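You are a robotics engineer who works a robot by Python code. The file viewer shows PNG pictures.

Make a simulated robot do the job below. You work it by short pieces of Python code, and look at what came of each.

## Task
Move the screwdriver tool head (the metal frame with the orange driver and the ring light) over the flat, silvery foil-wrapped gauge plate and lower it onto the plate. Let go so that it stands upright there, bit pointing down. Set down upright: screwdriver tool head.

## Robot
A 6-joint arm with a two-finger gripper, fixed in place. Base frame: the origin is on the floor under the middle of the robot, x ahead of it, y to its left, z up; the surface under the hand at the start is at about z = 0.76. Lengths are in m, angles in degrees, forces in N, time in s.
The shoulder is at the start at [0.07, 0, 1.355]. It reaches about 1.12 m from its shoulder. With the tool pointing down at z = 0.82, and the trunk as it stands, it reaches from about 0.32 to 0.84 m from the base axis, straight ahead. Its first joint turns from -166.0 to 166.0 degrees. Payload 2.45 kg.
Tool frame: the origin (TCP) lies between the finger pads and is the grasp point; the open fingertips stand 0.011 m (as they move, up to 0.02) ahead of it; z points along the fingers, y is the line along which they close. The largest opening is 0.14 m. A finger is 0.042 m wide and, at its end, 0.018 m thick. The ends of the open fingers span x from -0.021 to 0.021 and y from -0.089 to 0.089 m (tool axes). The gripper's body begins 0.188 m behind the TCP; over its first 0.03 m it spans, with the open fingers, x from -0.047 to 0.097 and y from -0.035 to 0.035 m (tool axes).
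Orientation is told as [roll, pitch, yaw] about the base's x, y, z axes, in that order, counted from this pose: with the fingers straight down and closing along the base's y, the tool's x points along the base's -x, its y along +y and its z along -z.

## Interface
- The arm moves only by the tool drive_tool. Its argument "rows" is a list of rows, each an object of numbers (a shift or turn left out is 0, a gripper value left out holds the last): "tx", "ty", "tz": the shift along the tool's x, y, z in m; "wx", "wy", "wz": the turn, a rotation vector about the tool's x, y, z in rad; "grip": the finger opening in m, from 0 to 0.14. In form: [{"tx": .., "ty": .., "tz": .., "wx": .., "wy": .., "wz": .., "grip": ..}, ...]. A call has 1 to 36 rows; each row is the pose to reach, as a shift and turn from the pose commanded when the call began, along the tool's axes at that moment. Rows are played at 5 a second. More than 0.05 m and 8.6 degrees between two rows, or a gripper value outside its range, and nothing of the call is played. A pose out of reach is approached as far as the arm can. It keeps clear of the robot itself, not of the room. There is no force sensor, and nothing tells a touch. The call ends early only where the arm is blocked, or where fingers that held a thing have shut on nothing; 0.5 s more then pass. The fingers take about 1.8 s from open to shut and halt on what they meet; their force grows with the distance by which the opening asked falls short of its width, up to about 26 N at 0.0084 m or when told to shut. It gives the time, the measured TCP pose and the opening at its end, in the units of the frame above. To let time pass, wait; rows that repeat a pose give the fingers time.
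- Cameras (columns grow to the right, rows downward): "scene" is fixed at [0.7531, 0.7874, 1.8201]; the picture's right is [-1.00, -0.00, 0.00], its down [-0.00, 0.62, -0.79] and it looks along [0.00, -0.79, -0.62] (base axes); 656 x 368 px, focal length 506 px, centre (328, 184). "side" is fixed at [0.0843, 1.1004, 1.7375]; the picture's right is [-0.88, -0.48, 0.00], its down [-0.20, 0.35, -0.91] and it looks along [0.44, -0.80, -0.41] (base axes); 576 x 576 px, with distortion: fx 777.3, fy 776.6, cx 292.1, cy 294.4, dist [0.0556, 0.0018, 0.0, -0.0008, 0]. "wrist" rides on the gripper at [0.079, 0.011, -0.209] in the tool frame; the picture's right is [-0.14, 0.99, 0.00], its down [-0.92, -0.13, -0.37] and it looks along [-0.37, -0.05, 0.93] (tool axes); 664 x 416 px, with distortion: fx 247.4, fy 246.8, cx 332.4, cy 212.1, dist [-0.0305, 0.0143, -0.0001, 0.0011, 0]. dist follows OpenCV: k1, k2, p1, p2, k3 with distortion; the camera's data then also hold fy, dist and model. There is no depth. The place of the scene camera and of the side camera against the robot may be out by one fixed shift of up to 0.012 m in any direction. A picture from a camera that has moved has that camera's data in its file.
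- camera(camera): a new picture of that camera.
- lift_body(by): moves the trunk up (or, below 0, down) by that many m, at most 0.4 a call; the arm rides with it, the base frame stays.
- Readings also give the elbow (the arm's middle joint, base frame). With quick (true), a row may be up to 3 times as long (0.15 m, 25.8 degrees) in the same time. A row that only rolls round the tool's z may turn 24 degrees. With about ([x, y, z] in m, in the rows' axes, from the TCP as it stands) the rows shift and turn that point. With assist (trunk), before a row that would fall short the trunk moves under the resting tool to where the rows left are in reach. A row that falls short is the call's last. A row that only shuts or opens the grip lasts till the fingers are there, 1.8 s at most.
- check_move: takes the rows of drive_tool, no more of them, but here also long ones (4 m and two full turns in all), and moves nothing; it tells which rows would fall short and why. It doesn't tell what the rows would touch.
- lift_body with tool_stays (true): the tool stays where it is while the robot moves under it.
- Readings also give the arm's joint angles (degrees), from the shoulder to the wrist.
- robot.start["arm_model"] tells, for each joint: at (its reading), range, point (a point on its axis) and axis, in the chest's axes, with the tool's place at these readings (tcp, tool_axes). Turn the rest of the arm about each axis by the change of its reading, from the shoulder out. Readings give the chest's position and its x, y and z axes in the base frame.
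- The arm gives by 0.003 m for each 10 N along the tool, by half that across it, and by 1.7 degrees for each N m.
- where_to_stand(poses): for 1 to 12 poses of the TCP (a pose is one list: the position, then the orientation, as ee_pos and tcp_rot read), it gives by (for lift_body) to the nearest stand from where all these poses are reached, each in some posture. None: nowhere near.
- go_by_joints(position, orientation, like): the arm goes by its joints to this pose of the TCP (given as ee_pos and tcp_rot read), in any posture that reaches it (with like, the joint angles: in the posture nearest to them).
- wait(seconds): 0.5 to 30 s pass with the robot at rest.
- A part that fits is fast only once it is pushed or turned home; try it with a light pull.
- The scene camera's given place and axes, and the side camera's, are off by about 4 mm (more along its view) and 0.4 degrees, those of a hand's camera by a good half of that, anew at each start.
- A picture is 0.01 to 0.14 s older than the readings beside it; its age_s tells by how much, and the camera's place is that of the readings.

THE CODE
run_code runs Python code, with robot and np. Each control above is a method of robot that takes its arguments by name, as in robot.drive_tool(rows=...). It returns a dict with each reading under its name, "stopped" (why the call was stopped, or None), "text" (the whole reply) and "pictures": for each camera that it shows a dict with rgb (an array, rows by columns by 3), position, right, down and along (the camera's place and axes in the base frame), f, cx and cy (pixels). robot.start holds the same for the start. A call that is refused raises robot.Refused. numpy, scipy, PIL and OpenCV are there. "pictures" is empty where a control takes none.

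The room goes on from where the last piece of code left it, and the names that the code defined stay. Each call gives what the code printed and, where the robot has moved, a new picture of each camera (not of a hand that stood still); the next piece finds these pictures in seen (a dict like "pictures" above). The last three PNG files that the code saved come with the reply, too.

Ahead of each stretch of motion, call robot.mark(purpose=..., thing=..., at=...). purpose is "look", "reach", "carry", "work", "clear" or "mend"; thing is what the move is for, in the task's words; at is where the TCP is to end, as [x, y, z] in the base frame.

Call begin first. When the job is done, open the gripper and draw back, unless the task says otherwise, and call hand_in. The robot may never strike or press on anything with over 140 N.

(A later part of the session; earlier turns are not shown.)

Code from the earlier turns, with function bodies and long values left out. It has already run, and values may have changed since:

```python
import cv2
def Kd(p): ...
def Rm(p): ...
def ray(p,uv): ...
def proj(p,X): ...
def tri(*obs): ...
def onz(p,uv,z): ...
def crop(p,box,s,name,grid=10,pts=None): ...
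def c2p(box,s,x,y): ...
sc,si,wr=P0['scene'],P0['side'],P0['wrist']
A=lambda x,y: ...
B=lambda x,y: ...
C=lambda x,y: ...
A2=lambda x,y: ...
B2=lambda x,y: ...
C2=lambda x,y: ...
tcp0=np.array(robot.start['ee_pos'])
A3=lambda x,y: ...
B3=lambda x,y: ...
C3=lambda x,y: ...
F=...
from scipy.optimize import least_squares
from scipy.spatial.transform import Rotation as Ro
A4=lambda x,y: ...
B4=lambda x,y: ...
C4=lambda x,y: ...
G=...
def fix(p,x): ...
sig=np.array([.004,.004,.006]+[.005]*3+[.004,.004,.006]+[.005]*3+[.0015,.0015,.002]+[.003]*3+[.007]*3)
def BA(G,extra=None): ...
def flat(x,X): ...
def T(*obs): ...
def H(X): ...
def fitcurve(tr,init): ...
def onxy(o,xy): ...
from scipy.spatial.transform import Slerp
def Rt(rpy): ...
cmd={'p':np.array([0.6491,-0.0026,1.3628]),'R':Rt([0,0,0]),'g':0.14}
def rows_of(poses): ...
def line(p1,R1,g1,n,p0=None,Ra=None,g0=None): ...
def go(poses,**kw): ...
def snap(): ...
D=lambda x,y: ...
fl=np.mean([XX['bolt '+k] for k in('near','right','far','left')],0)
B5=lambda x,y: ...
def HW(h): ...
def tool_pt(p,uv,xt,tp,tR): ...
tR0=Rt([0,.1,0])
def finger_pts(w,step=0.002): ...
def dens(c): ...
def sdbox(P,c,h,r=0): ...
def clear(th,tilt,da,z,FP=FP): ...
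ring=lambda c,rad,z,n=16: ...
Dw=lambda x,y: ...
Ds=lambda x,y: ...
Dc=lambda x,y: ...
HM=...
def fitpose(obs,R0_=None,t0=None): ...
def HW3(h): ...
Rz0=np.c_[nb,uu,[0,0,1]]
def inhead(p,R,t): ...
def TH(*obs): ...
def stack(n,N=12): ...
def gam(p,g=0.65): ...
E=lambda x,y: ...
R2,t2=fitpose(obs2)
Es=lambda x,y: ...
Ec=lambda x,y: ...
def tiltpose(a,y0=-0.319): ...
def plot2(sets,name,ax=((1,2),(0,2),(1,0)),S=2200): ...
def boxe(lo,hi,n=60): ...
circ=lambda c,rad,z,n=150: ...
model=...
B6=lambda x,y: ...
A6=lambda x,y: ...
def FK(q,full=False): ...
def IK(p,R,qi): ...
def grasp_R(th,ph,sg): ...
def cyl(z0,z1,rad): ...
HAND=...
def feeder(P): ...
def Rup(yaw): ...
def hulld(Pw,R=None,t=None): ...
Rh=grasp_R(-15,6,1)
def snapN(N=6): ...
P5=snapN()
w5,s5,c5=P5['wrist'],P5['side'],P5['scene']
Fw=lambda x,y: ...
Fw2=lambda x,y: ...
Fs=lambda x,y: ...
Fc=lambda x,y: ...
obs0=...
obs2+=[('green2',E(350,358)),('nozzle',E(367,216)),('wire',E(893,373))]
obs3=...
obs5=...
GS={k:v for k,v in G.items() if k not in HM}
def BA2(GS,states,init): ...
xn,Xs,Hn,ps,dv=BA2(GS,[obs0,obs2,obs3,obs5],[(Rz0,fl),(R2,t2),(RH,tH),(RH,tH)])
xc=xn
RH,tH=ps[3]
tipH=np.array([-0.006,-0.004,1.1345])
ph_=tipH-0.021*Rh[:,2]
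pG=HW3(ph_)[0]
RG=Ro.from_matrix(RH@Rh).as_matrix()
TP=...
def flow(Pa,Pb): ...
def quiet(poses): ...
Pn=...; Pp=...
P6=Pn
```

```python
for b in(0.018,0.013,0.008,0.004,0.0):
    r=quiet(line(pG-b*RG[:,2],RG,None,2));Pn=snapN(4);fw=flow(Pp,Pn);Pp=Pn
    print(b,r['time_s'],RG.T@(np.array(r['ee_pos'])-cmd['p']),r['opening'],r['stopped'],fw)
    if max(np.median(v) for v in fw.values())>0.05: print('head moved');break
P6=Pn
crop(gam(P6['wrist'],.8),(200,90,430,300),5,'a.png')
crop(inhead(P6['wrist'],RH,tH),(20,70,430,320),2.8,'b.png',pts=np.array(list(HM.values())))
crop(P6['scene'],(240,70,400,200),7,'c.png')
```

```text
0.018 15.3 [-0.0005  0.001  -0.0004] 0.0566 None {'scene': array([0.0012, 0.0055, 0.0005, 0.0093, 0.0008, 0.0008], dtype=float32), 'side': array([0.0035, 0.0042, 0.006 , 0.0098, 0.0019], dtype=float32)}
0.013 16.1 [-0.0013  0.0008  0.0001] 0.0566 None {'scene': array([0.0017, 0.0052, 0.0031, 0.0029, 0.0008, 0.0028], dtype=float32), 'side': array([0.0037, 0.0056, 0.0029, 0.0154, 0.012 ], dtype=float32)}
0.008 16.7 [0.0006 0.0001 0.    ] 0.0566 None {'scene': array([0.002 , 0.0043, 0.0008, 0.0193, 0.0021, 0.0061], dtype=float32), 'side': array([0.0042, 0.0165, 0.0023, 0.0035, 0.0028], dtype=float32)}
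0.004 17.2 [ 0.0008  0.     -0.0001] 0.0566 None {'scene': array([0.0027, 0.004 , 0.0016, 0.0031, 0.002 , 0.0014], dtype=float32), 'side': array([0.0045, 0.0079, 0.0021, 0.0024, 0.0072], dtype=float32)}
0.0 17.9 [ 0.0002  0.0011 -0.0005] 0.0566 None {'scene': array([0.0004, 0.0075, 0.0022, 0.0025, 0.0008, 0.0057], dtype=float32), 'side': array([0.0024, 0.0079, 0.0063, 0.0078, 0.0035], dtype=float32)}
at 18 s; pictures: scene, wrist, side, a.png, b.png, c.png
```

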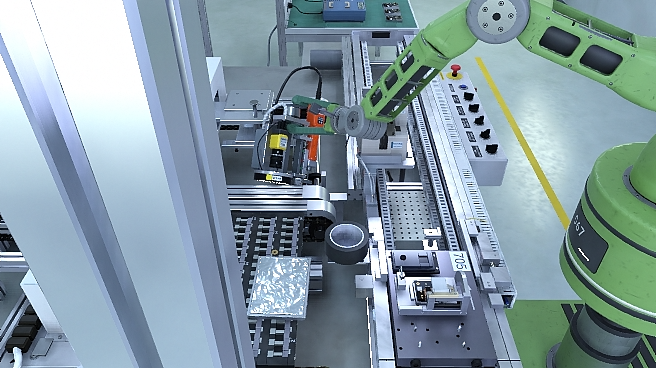

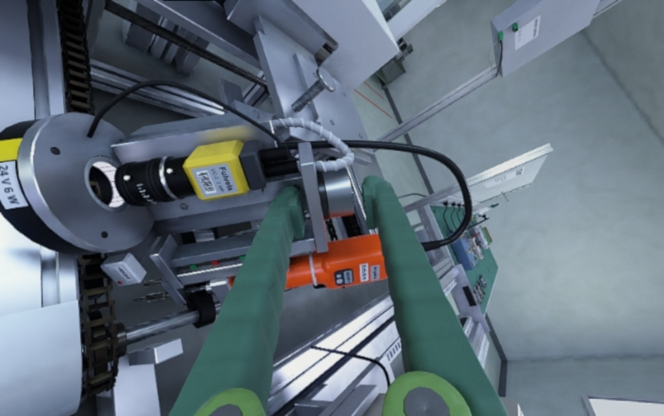

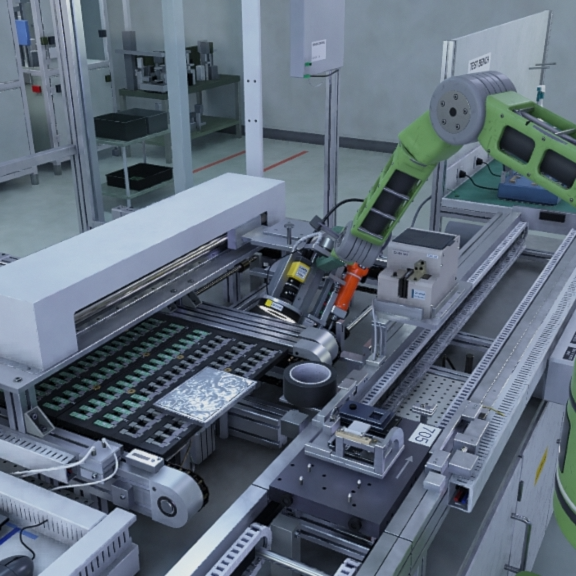

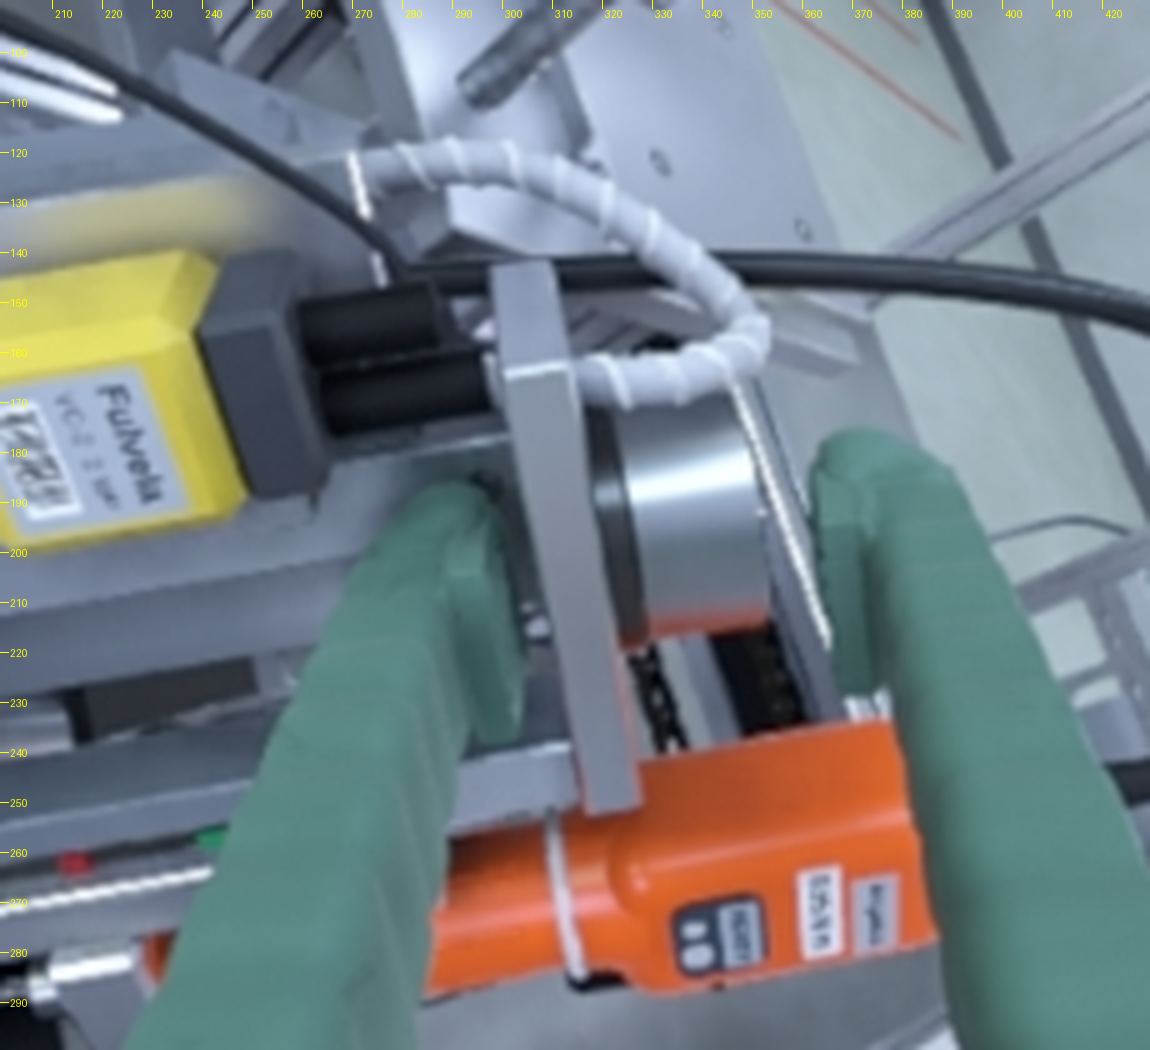

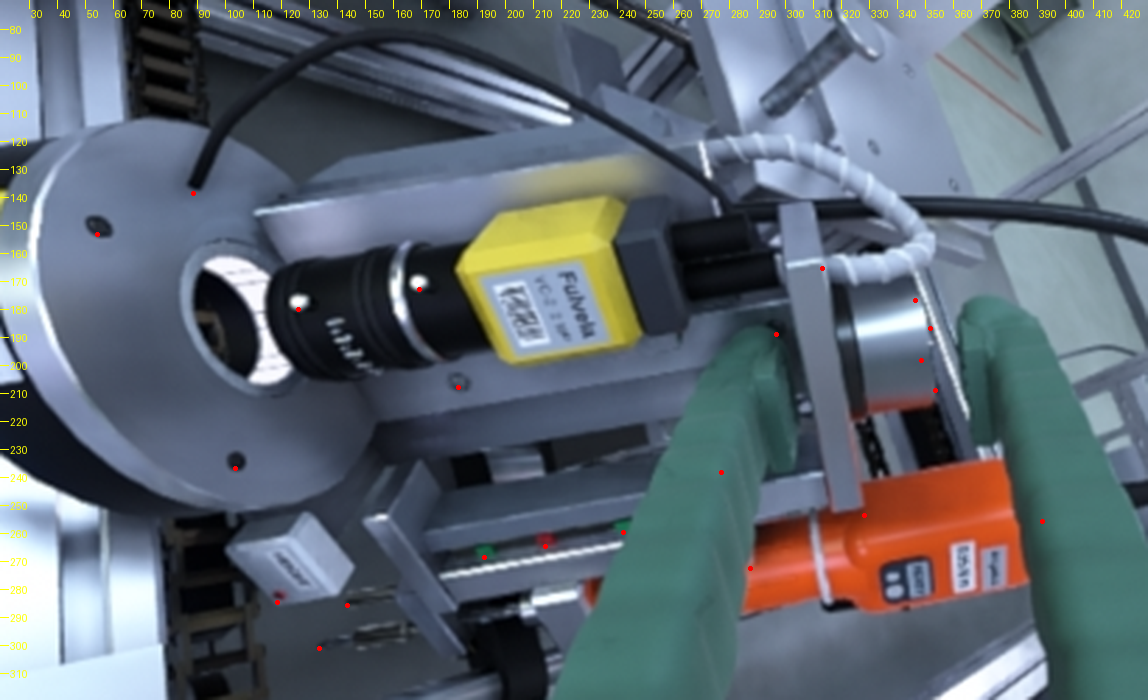

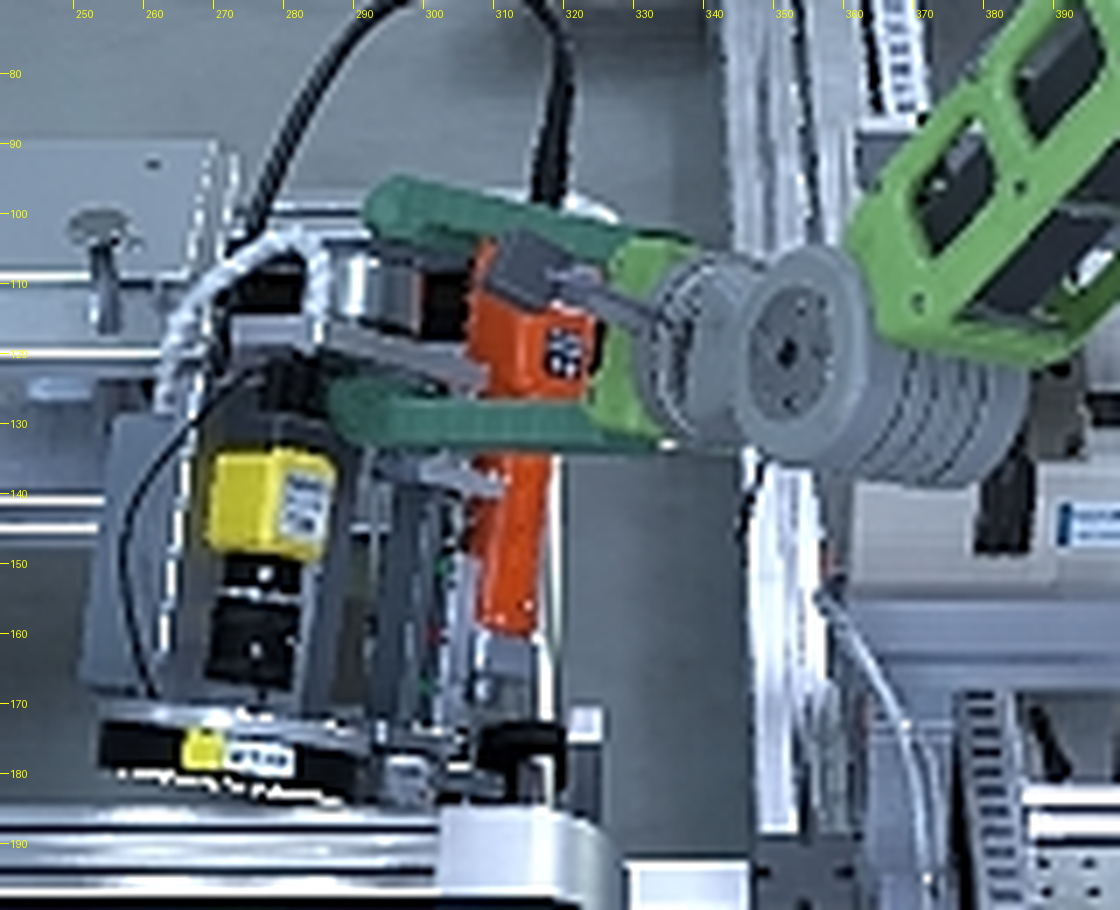

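```python
w6=P6['wrist'];Gw=lambda x,y:(w6,c2p((20,70),2.8,x,y));Gw2=lambda x,y:(w6,c2p((200,90),5,x,y))
obs6=[('ring hole front',Gw(98,227)),('ring hole right',Gw(236,461)),('k1',Gw(420,282)),('k2',Gw(299,302)),('cs low',Gw(459,382)),('sred',Gw(279,595)),('green2',Gw(485,551)),('red',Gw2(75,863)),('tp near',Gw2(572,366)),('tp right',Gw2(641,806)),('wire',Gw(195,187))]
R6,t6=fitpose(obs6,RH,HW3([0,0,1.04])[0])
def toolpose(w):
    # tool pose from the hand camera's place
    Rc0=Rm(wr);U,_,Vt=np.linalg.svd(Rm(w).T@Rc0@tR0);R=U@Vt
    return np.array(w['position'])-R@(tR0.T@(wr['position']-tcp0)),R
tp6,tR6=toolpose(w6);print(tp6,r['ee_pos'])
print('tcp in head',R6.T@(tp6-t6),'plan',ph_);print(R6.T@tR6,Rh)
FPx=finger_pts(0.0566,0.004);m=FPx[:,2]>0.016
crop(fix(P6['scene'],xc),(265,85,325,145),16,'a.png',pts=(FPx[m]@tR6.T+tp6))
crop(P6['scene'],(265,85,325,145),16,'b.png')
crop(fix(w6,xc),(260,160,400,260),8,'c.png',pts=(FPx[m]@tR6.T+tp6))
```

```text
[('ring hole front', 'wr', [0.2, -0.1]), ('ring hole right', 'wr', [0.3, -0.0]), ('k1', 'wr', [0.1, -0.0]), ('k2', 'wr', [0.2, -0.0]), ('cs low', 'wr', [-0.1, -0.4]), ('sred', 'wr', [0.0, 0.2]), ('green2', 'wr', [-0.1, -0.1]), ('red', 'wr', [0.1, 0.3]), ('tp near', 'wr', [-0.8, 0.1]), ('tp right', 'wr', [0.3, 0.3]), ('wire', 'wr', [-0.6, -0.3])]
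[ 0.844  -0.4682  1.071 ] [0.843, -0.4671, 1.0721]
tcp in head [-0.0271 -0.0002  1.1328] plan [-0.0262  0.0014  1.1323]
[[ 0.2665 -0.1086  0.9577]
 [ 0.9638  0.0303 -0.2648]
 [-0.0003  0.9936  0.1127]] [[ 0.2588 -0.101   0.9606]
 [ 0.9659  0.0271 -0.2574]
 [ 0.      0.9945  0.1045]]
at 18 s; pictures: a.png, b.png, c.png
```

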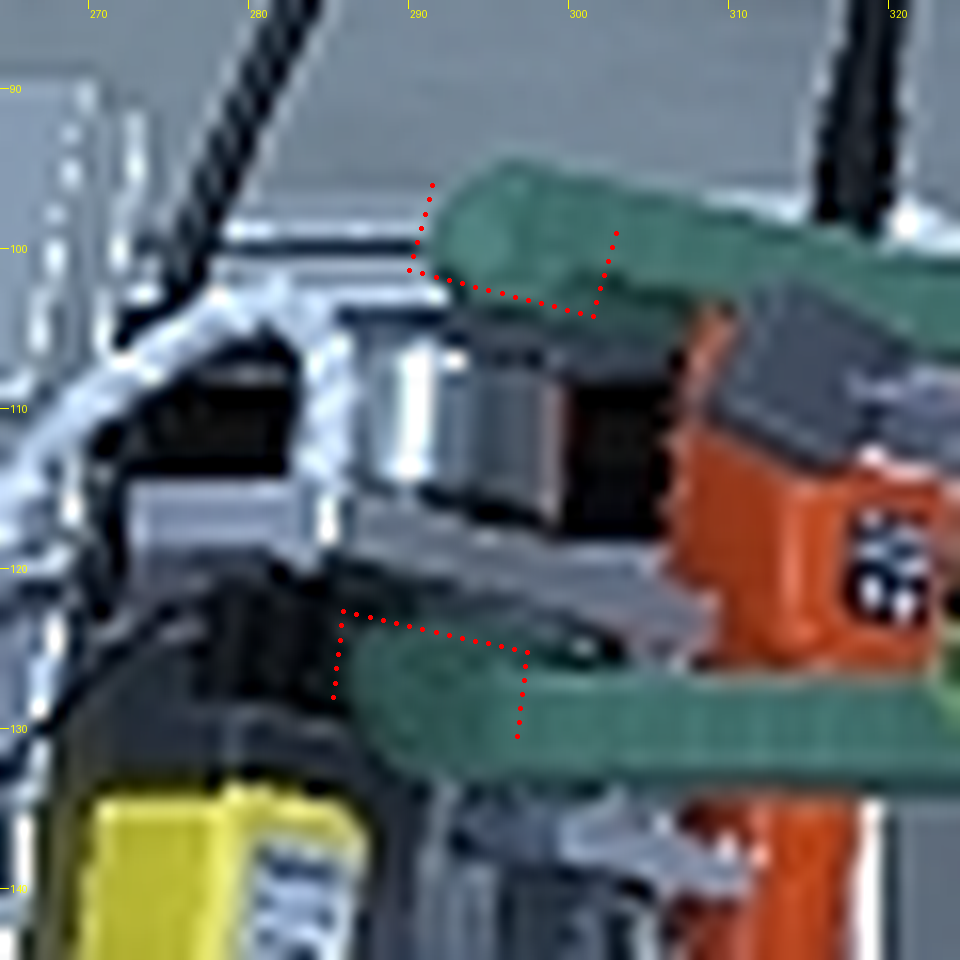

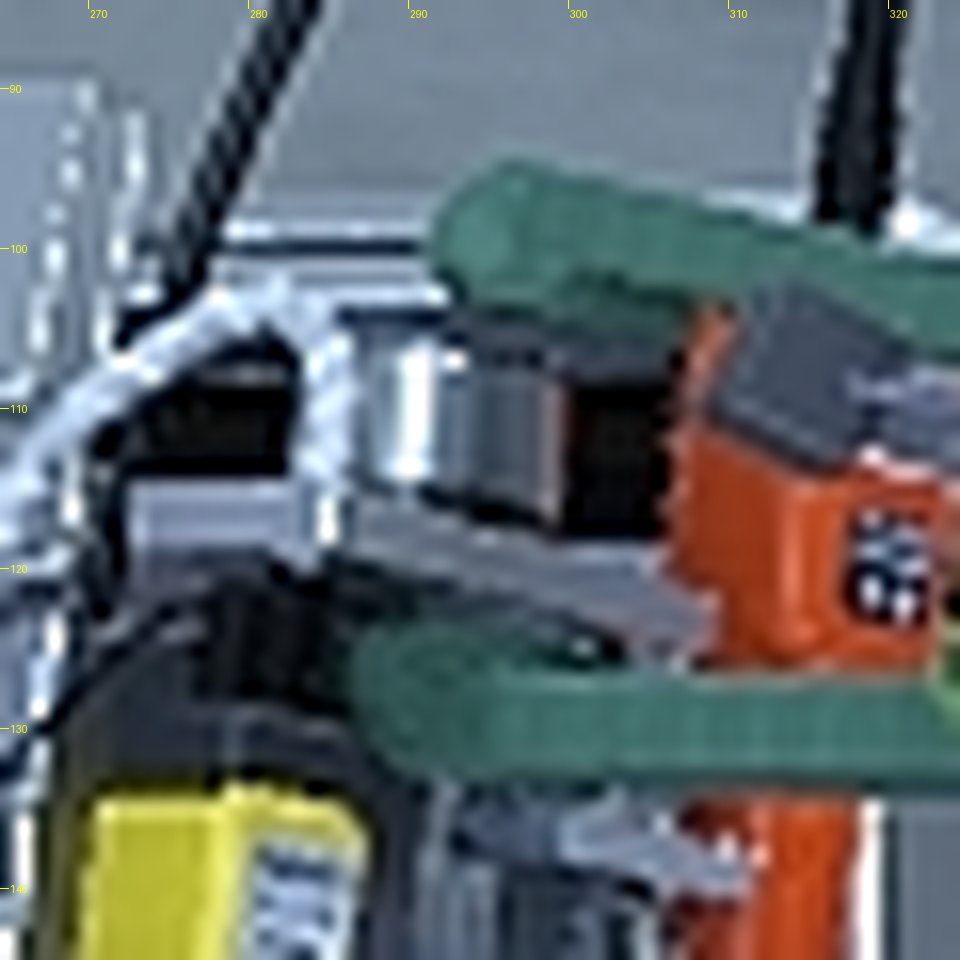

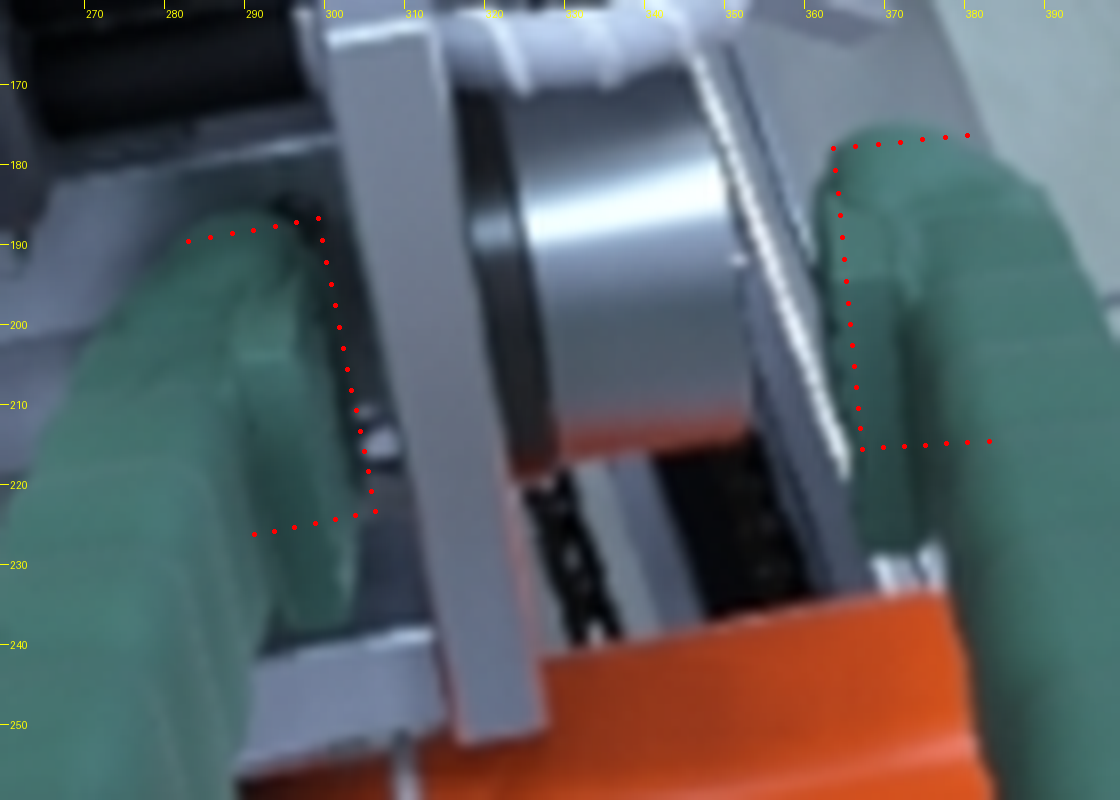

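```python
for b in(-0.003,-0.0055):
    r=quiet(line(pG-b*RG[:,2]-0.001*RG[:,1]+0.001*RG[:,0],RG,None,2));Pn=snapN(4);fw=flow(Pp,Pn);Pp=Pn
    print(b,r['time_s'],RG.T@(np.array(r['ee_pos'])-cmd['p']),r['opening'],r['stopped'],fw)
    if max(np.median(v) for v in fw.values())>0.05: print('head moved');break
r=go([(cmd['p'],RG,0.0)])
P7=snapN(4);print(flow(Pp,P7))
crop(gam(P7['wrist'],.8),(200,90,430,300),5,'a.png')
crop(inhead(P7['wrist'],RH,tH),(20,70,430,320),2.8,'b.png',pts=np.array(list(HM.values())))
crop(P7['scene'],(240,70,400,200),7,'c.png')
```

```text
-0.003 18.3 [-0.0006  0.0002 -0.0022] 0.056 None {'scene': array([0.0041, 0.0015, 0.0046, 0.0039, 0.0033, 0.0023], dtype=float32), 'side': array([0.0094, 0.005 , 0.0019, 0.0079, 0.0056], dtype=float32)}
-0.0055 19.3 [-0.0009  0.0008 -0.0037] 0.056 None {'scene': array([0.0072, 0.0179, 0.0169, 0.0049, 0.0034, 0.0303], dtype=float32), 'side': array([0.017 , 0.0088, 0.0234, 0.0295, 0.0152], dtype=float32)}
time_s: 20.7
ee_pos: [0.8444, -0.4664, 1.0693]
tcp_rot: [64.6, 26.6, -155.0]
opening: 0.0422
joint angles: [21.2, 65.7, 0.0, 80.8, 47.8, -41.1, 92.7]
elbow: [0.4378, -0.1441, 1.4881]
joints allow a turn about the tool's z of: [80.0, -260.0]
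trunk travel left (down, up): [-0.165, 0.065]
chest position: [0.0406, 0.0013, 1.3551]
chest axes: [[1.0, 0.0, 0.0002], [0.0, 1.0, -0.0004], [-0.0002, 0.0004, 1.0]]
stopped None cmd [ 0.8473 -0.4701  1.0685]
{'scene': array([0.0466, 0.0757, 0.1221, 0.072 , 0.0143, 0.2061], dtype=float32), 'side': array([0.0204, 0.0259, 0.0416, 0.0495, 0.0294], dtype=float32)}
at 21 s; pictures: scene, wrist, side, a.png, b.png, c.png
```

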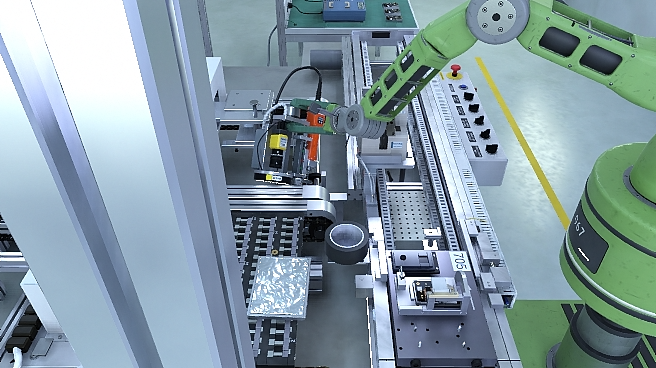

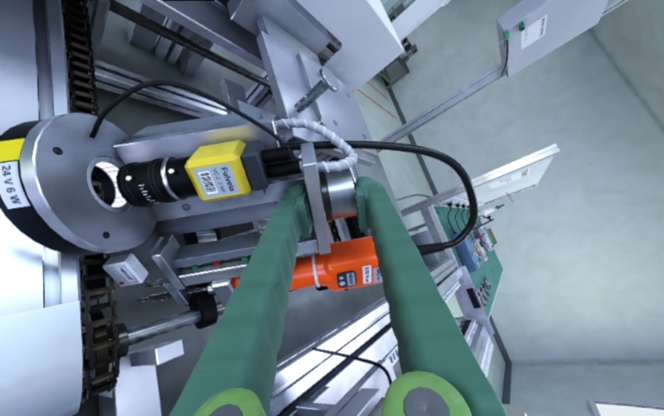

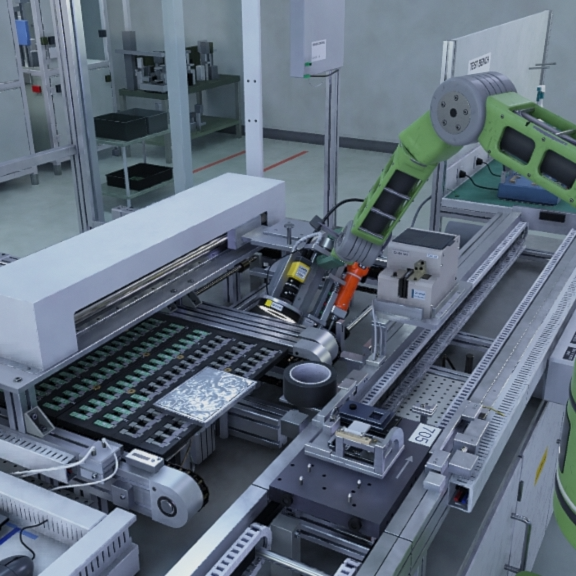

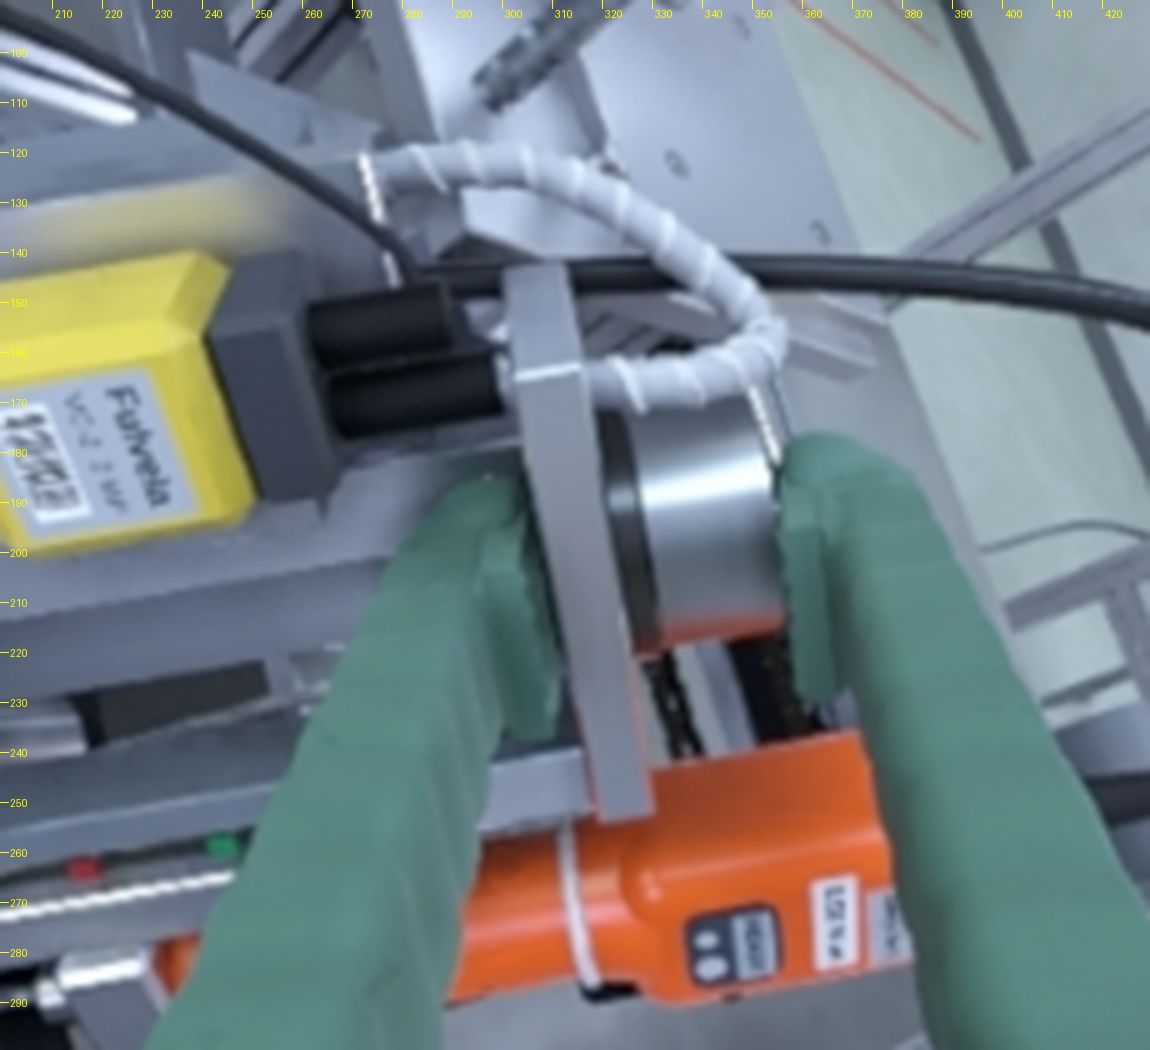

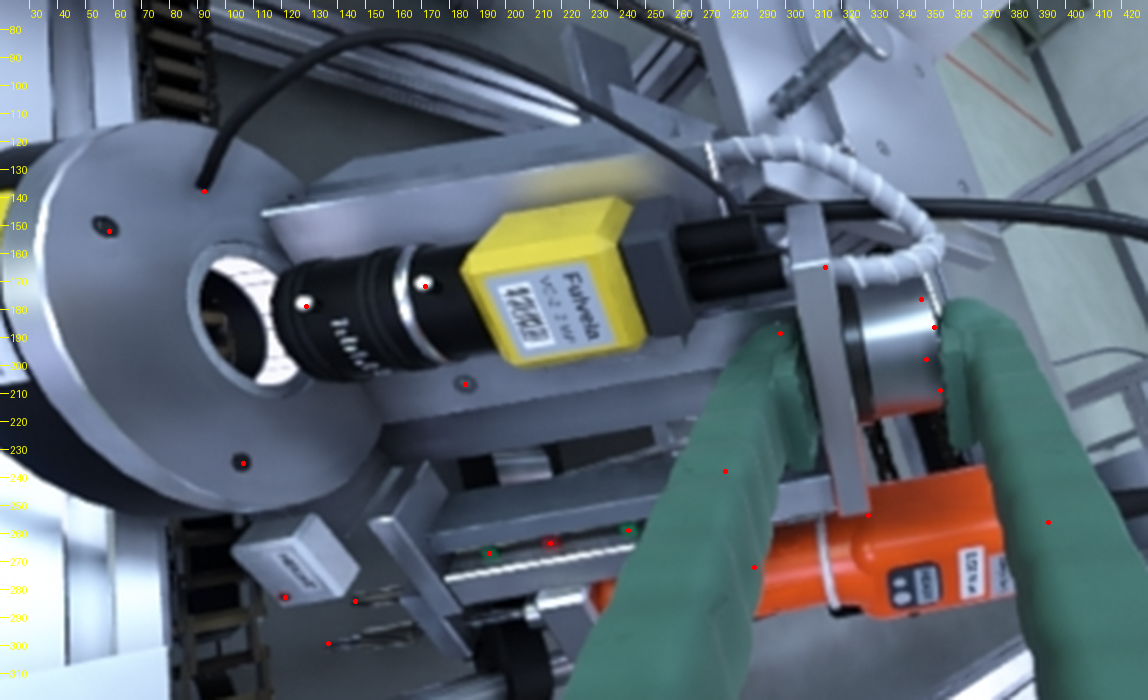

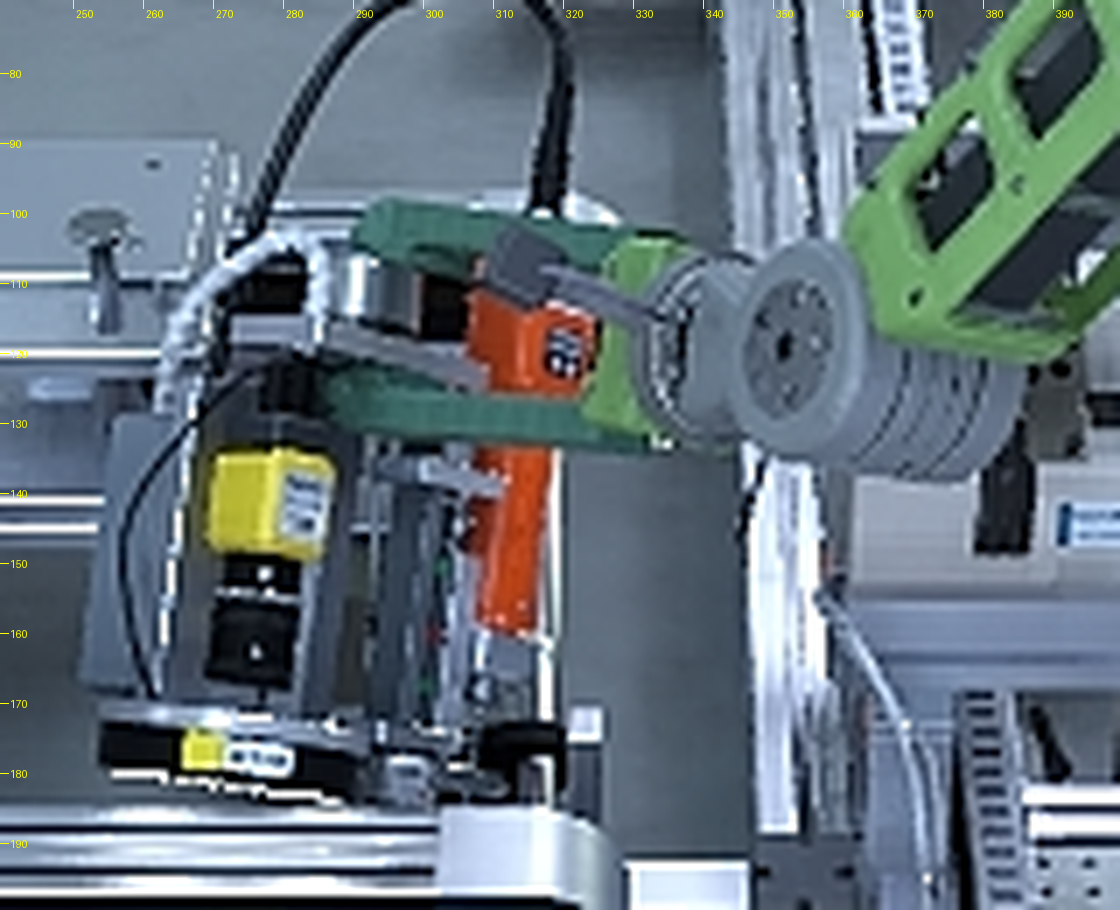

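```python
def track(wa,obs,wb):
    a=cv2.cvtColor(wa['rgb'],cv2.COLOR_RGB2GRAY);b=cv2.cvtColor(wb['rgb'],cv2.COLOR_RGB2GRAY)
    p=np.float32([uv for k,(_,uv) in obs]).reshape(-1,1,2)
    q,st,e=cv2.calcOpticalFlowPyrLK(a,b,p,None,winSize=(13,13),maxLevel=2)
    return [(k,(wb,tuple(map(float,q[i,0])))) for i,(k,_) in enumerate(obs)]
def inhand(obs):
    w=obs[0][1][0];tp,tR=toolpose(w);Rg_=tR@Rh.T
    R,t=fitpose(obs,Rg_,tp+Rg_@(np.array([0,0,1.04])-ph_))
    print('tcp in head',R.T@(tp-t),'rot vs plan (head axes)',np.degrees(Ro.from_matrix(Rh@tR.T@R).as_rotvec()),'head rpy',Ro.from_matrix(R).as_euler('xyz',degrees=True))
    return R,t,tp,tR
obs7=track(w6,obs6,P7['wrist']);R7,t7,tp7,tR7=inhand(obs7)
a=cv2.cvtColor(si['rgb'],cv2.COLOR_RGB2GRAY);b=cv2.cvtColor(P7['side']['rgb'],cv2.COLOR_RGB2GRAY);pp=np.float32([[418,293],[420,265],[445,252]]).reshape(-1,1,2)
print('feeder shift',cv2.calcOpticalFlowPyrLK(a,b,pp,None,winSize=(13,13),maxLevel=1)[0][:,0]-pp[:,0])
Ah=np.array([-0.015,-0.03,0.933]);A0=RH@Ah+tH
pS=cmd['p']-0.0045*RG[:,2];phS=RH.T@(pS-tH);RhS=RH.T@RG
sl=Slerp([0,1],Ro.from_matrix([RH,Rup(-45)]))
def liftpose(s_):
    Rk=sl(s_).as_matrix();Ak=A0+np.array([0,-0.004*min(1,s_*6),0.125*s_]);return Ak+Rk@(phS-Ah),Rk@RhS,Rk,Ak-Rk@Ah
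low=np.r_[model[model[:,2]<1.0],boxe([-.05,-.028,.934],[-.035,0.002,.953],6)]
for s_ in(0,.05,.1,.16,.3,.5,.7,1):
    p,R,Rk,tk=liftpose(s_);Q=low@Rk.T+tk
    print(s_,p,'rail %.3f chain %.3f post %.3f belt %.3f feeder %.3f'%(sdbox(Q,[1,-.265,.9],[.25,.054,.033]).min(),sdbox(Q,[1,-.33,.89],[.25,.01,.03]).min(),sdbox(Q,[.77,-.367,.88],[.009,.012,.057]).min(),sdbox(Q,[.82,-.425,.85],[.07,.01,.05]).min(),feeder(HAND@R.T+p)))
robot.mark(purpose="mend",thing="screwdriver tool head",at=liftpose(1)[0].tolist())
r=go([liftpose(s_)[:2]+(None,) for s_ in(0.01,0.04,0.08,0.12,0.15,0.16)])
P8=snapN(3);obs8=track(P7['wrist'],obs7,P8['wrist']);R8,t8,tp8,tR8=inhand(obs8)
print('deflection',tp8-cmd['p'],np.degrees(Ro.from_matrix(tR8@cmd['R'].T).as_rotvec()))
crop(inhead(P8['wrist'],R8,t8),(0,70,430,350),2.7,'b.png',pts=np.array(list(HM.values())))
crop(P8['side'],(220,180,440,400),5,'c.png')
```

```text
[('ring hole front', 'wr', [0.2, 0.0]), ('ring hole right', 'wr', [0.3, 0.1]), ('k1', 'wr', [0.2, 0.1]), ('k2', 'wr', [0.3, -0.1]), ('cs low', 'wr', [-0.0, -0.4]), ('sred', 'wr', [0.1, 0.2]), ('green2', 'wr', [0.0, -0.1]), ('red', 'wr', [-0.4, 0.4]), ('tp near', 'wr', [-0.9, 0.0]), ('tp right', 'wr', [0.6, 0.2]), ('wire', 'wr', [-0.5, -0.5])]
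tcp in head [-0.0236 -0.0008  1.1306] rot vs plan (head axes) [-0.128  -0.3346  0.0737] head rpy [ 35.9301  19.1703 -36.0849]
feeder shift [[ 0.1826 -0.0218]
 [ 0.009  -0.1784]
 [-0.1329  0.0837]]
0 [ 0.8448 -0.4667  1.0702] rail 0.002 chain -0.002 post 0.045 belt -0.005 feeder 0.020
0.05 [ 0.846  -0.462   1.0799] rail 0.005 chain 0.002 post 0.045 belt -0.002 feeder 0.027
0.1 [ 0.8473 -0.4571  1.0894] rail 0.009 chain 0.006 post 0.046 belt 0.001 feeder 0.034
0.16 [ 0.8488 -0.4511  1.1005] rail 0.014 chain 0.011 post 0.046 belt 0.004 feeder 0.044
0.3 [ 0.8526 -0.4334  1.1252] rail 0.025 chain 0.025 post 0.046 belt 0.014 feeder 0.067
0.5 [ 0.8584 -0.407   1.1572] rail 0.042 chain 0.047 post 0.045 belt 0.021 feeder 0.095
0.7 [ 0.8646 -0.3799  1.1855] rail 0.061 chain 0.061 post 0.046 belt 0.039 feeder 0.123
1 [ 0.8743 -0.3392  1.2206] rail 0.089 chain 0.092 post 0.067 belt 0.083 feeder 0.159
time_s: 22.4
ee_pos: [0.8468, -0.4498, 1.0904]
tcp_rot: [69.5, 21.6, -153.4]
opening: 0.0419
joint angles: [18.3, 64.8, 0.0, 82.0, 51.7, -46.8, 85.8]
elbow: [0.4454, -0.1229, 1.4943]
joints allow a turn about the tool's z of: [80.0, -260.0]
trunk travel left (down, up): [-0.165, 0.065]
chest position: [0.0409, 0.0, 1.3552]
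chest axes: [[1.0, 0.0, -0.0011], [0.0, 1.0, 0.0005], [0.0011, -0.0005, 1.0]]
stopped None cmd [ 0.8488 -0.4511  1.1005]
[('ring hole front', 'wr', [1.0, -14.5]), ('ring hole right', 'wr', [-0.6, 2.5]), ('k1', 'wr', [-0.9, 1.3]), ('k2', 'wr', [31.8, -24.8]), ('cs low', 'wr', [23.6, -22.6]), ('sred', 'wr', [0.9, 0.6]), ('green2', 'wr', [0.0, 0.2]), ('red', 'wr', [-1.0, 0.6]), ('tp near', 'wr', [-0.8, 0.3]), ('tp right', 'wr', [0.1, -0.2]), ('wire', 'wr', [-4.6, 0.1])]
tcp in head [-0.0252 -0.0009  1.1306] rot vs plan (head axes) [-0.3209 -1.722  -7.1201] head rpy [ 26.3845  19.5597 -45.9768]
deflection [-0.0023  0.0001 -0.0103] [0.3924 1.4674 0.2208]
at 22 s; pictures: scene, wrist, side, b.png, c.png
```

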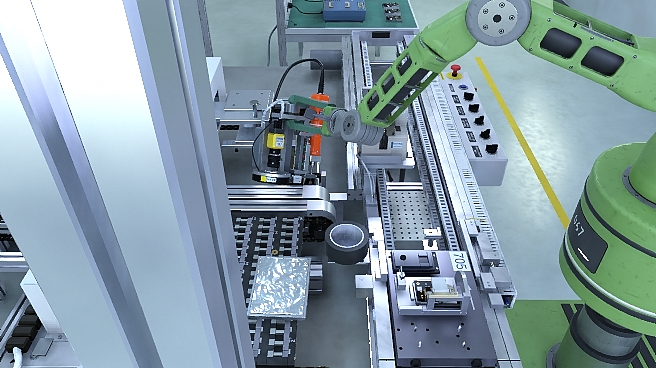

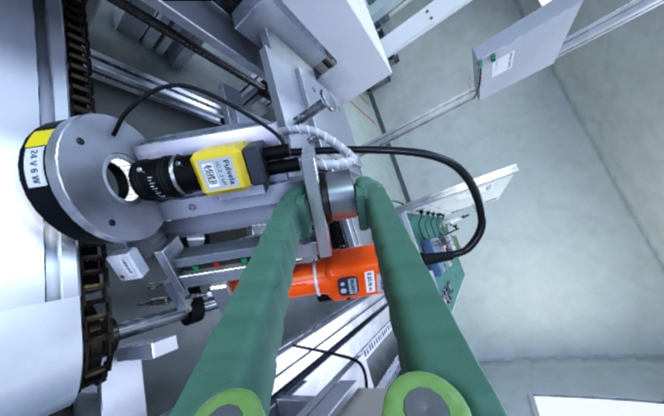

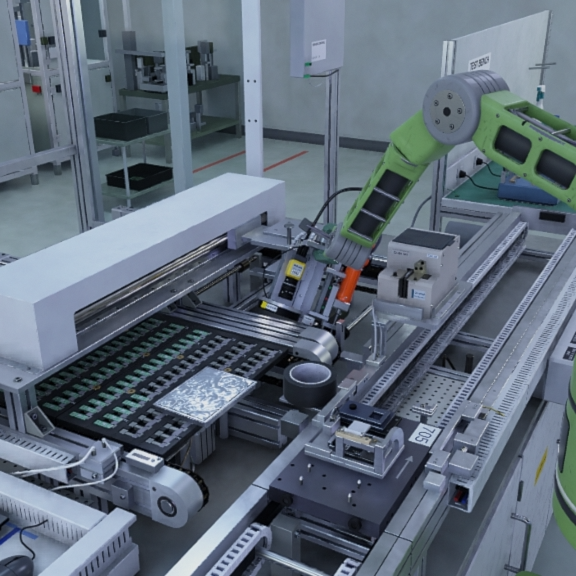

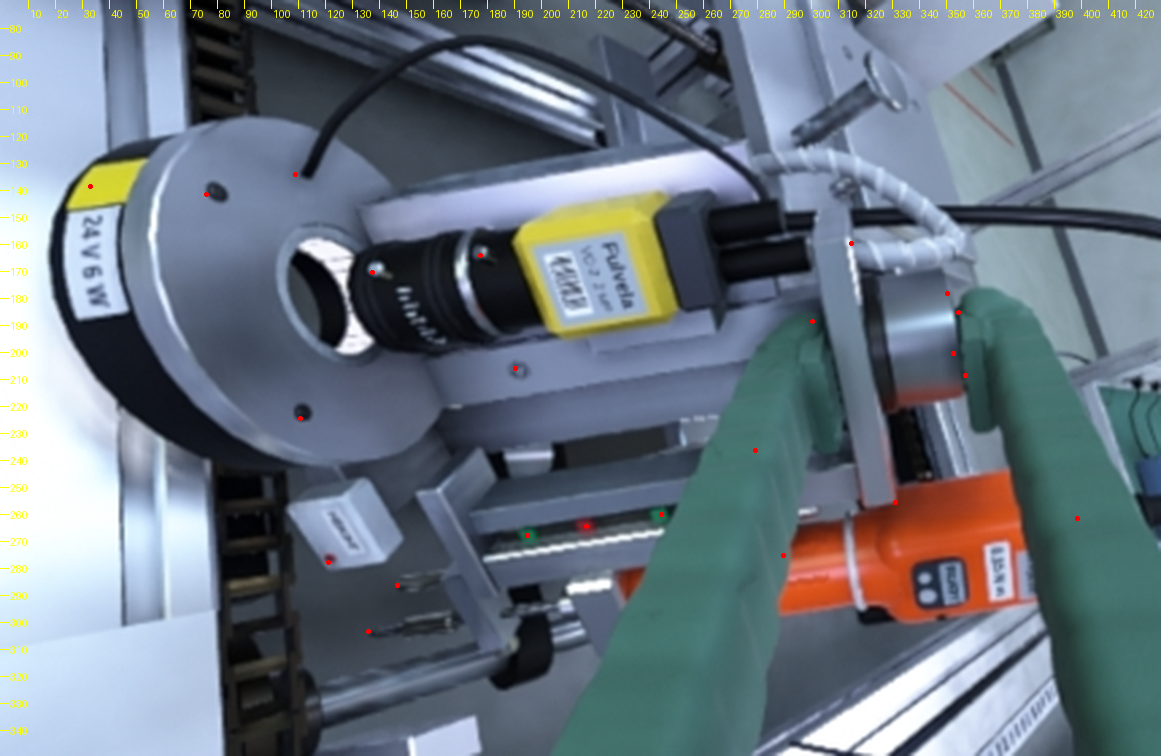

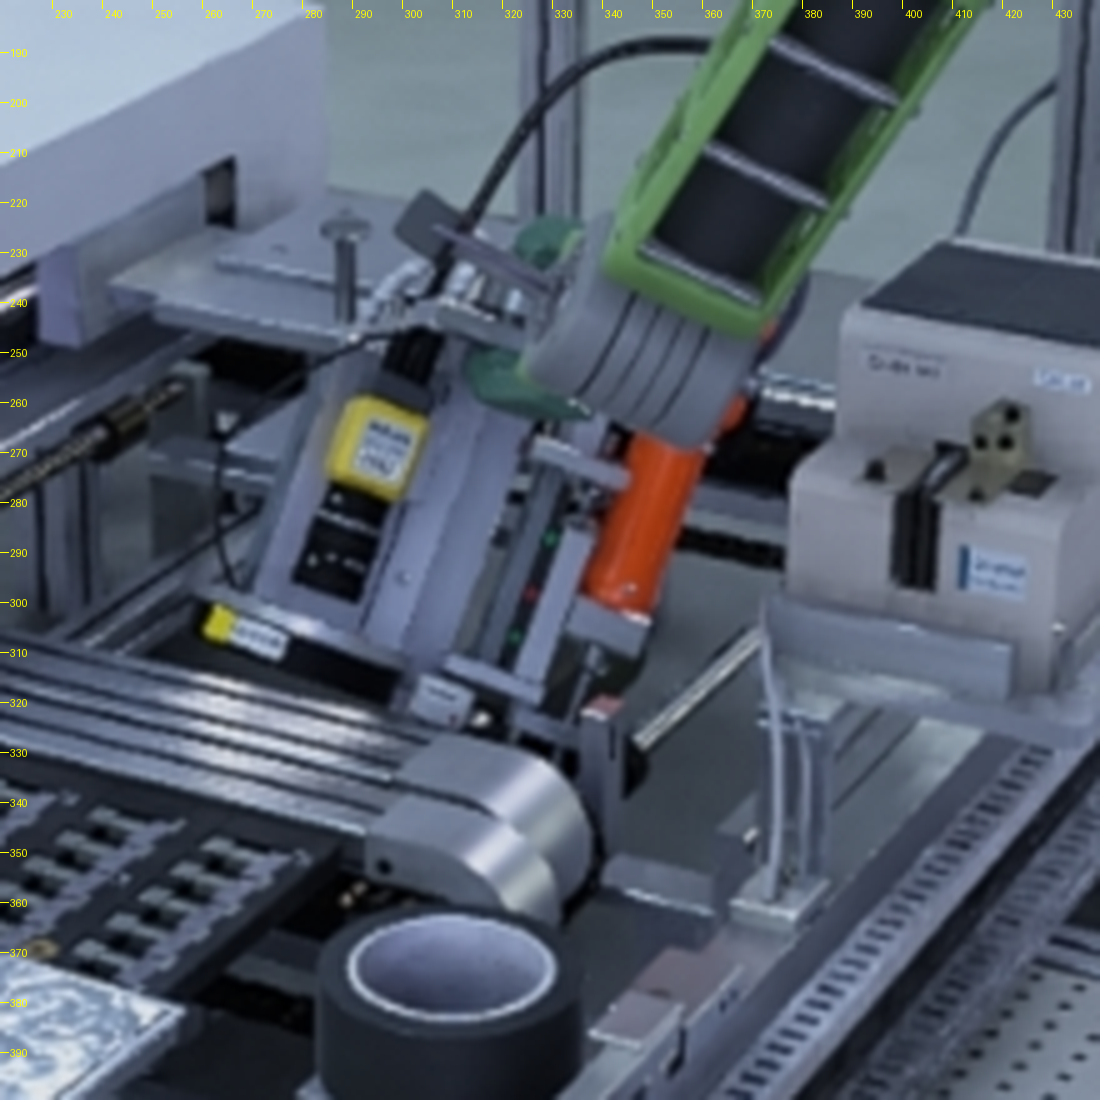

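```python
w8=P8['wrist'];Hw=lambda x,y:(w8,c2p((0,70),2.7,x,y))
obs8=[('ring hole front',Hw(217,191)),('ring hole right',Hw(303,412)),('k1',Hw(483,253)),('k2',Hw(376,268)),('cs low',Hw(519,370)),('sred',Hw(329,558)),('green2',Hw(528,535)),('red',Hw(586,525)),('green',Hw(660,516)),('tp near',Hw(850,240)),('tp right',Hw(897,506)),('wire',Hw(307,175)),('ylabel',Hw(102,184))]
R8,t8,tp8,tR8=inhand(obs8)
qm=np.array(r['joint angles']);qc,_=IK(cmd['p'],cmd['R'],qm);print(qm-qc)
w8b=stack('wrist',3);print(np.abs(w8b['rgb'].astype(int)-w8['rgb']).mean(),toolpose(w8b)[0]-cmd['p'])
crop(gam(w8b,.8),(240,130,420,300),6.5,'a.png')
crop(inhead(w8b,R8,t8),(0,70,430,350),2.7,'b.png',pts=np.array(list(HM.values())))
crop(stack('scene',3),(240,70,400,200),7,'c.png')
```

```text
[('ring hole front', 'wr', [-0.5, 0.1]), ('ring hole right', 'wr', [0.0, 0.2]), ('k1', 'wr', [-0.5, -0.3]), ('k2', 'wr', [0.1, 0.3]), ('cs low', 'wr', [0.1, -0.5]), ('sred', 'wr', [0.1, 0.2]), ('green2', 'wr', [0.0, 0.2]), ('red', 'wr', [0.2, 0.7]), ('green', 'wr', [0.4, -0.1]), ('tp near', 'wr', [-0.1, 0.4]), ('tp right', 'wr', [-0.3, -0.2]), ('wire', 'wr', [-0.6, -0.2]), ('ylabel', 'wr', [1.1, -0.7])]
tcp in head [-0.0234 -0.0018  1.1308] rot vs plan (head axes) [-0.7142 -2.9186 -8.675 ] head rpy [ 25.366   19.1448 -48.0196]
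[-0.1169  0.3082 -0.     -0.1101  0.9325  0.7643 -1.5602]
3.8898575069508805 [-0.0023  0.0001 -0.0103]
at 22 s; pictures: a.png, b.png, c.png
```

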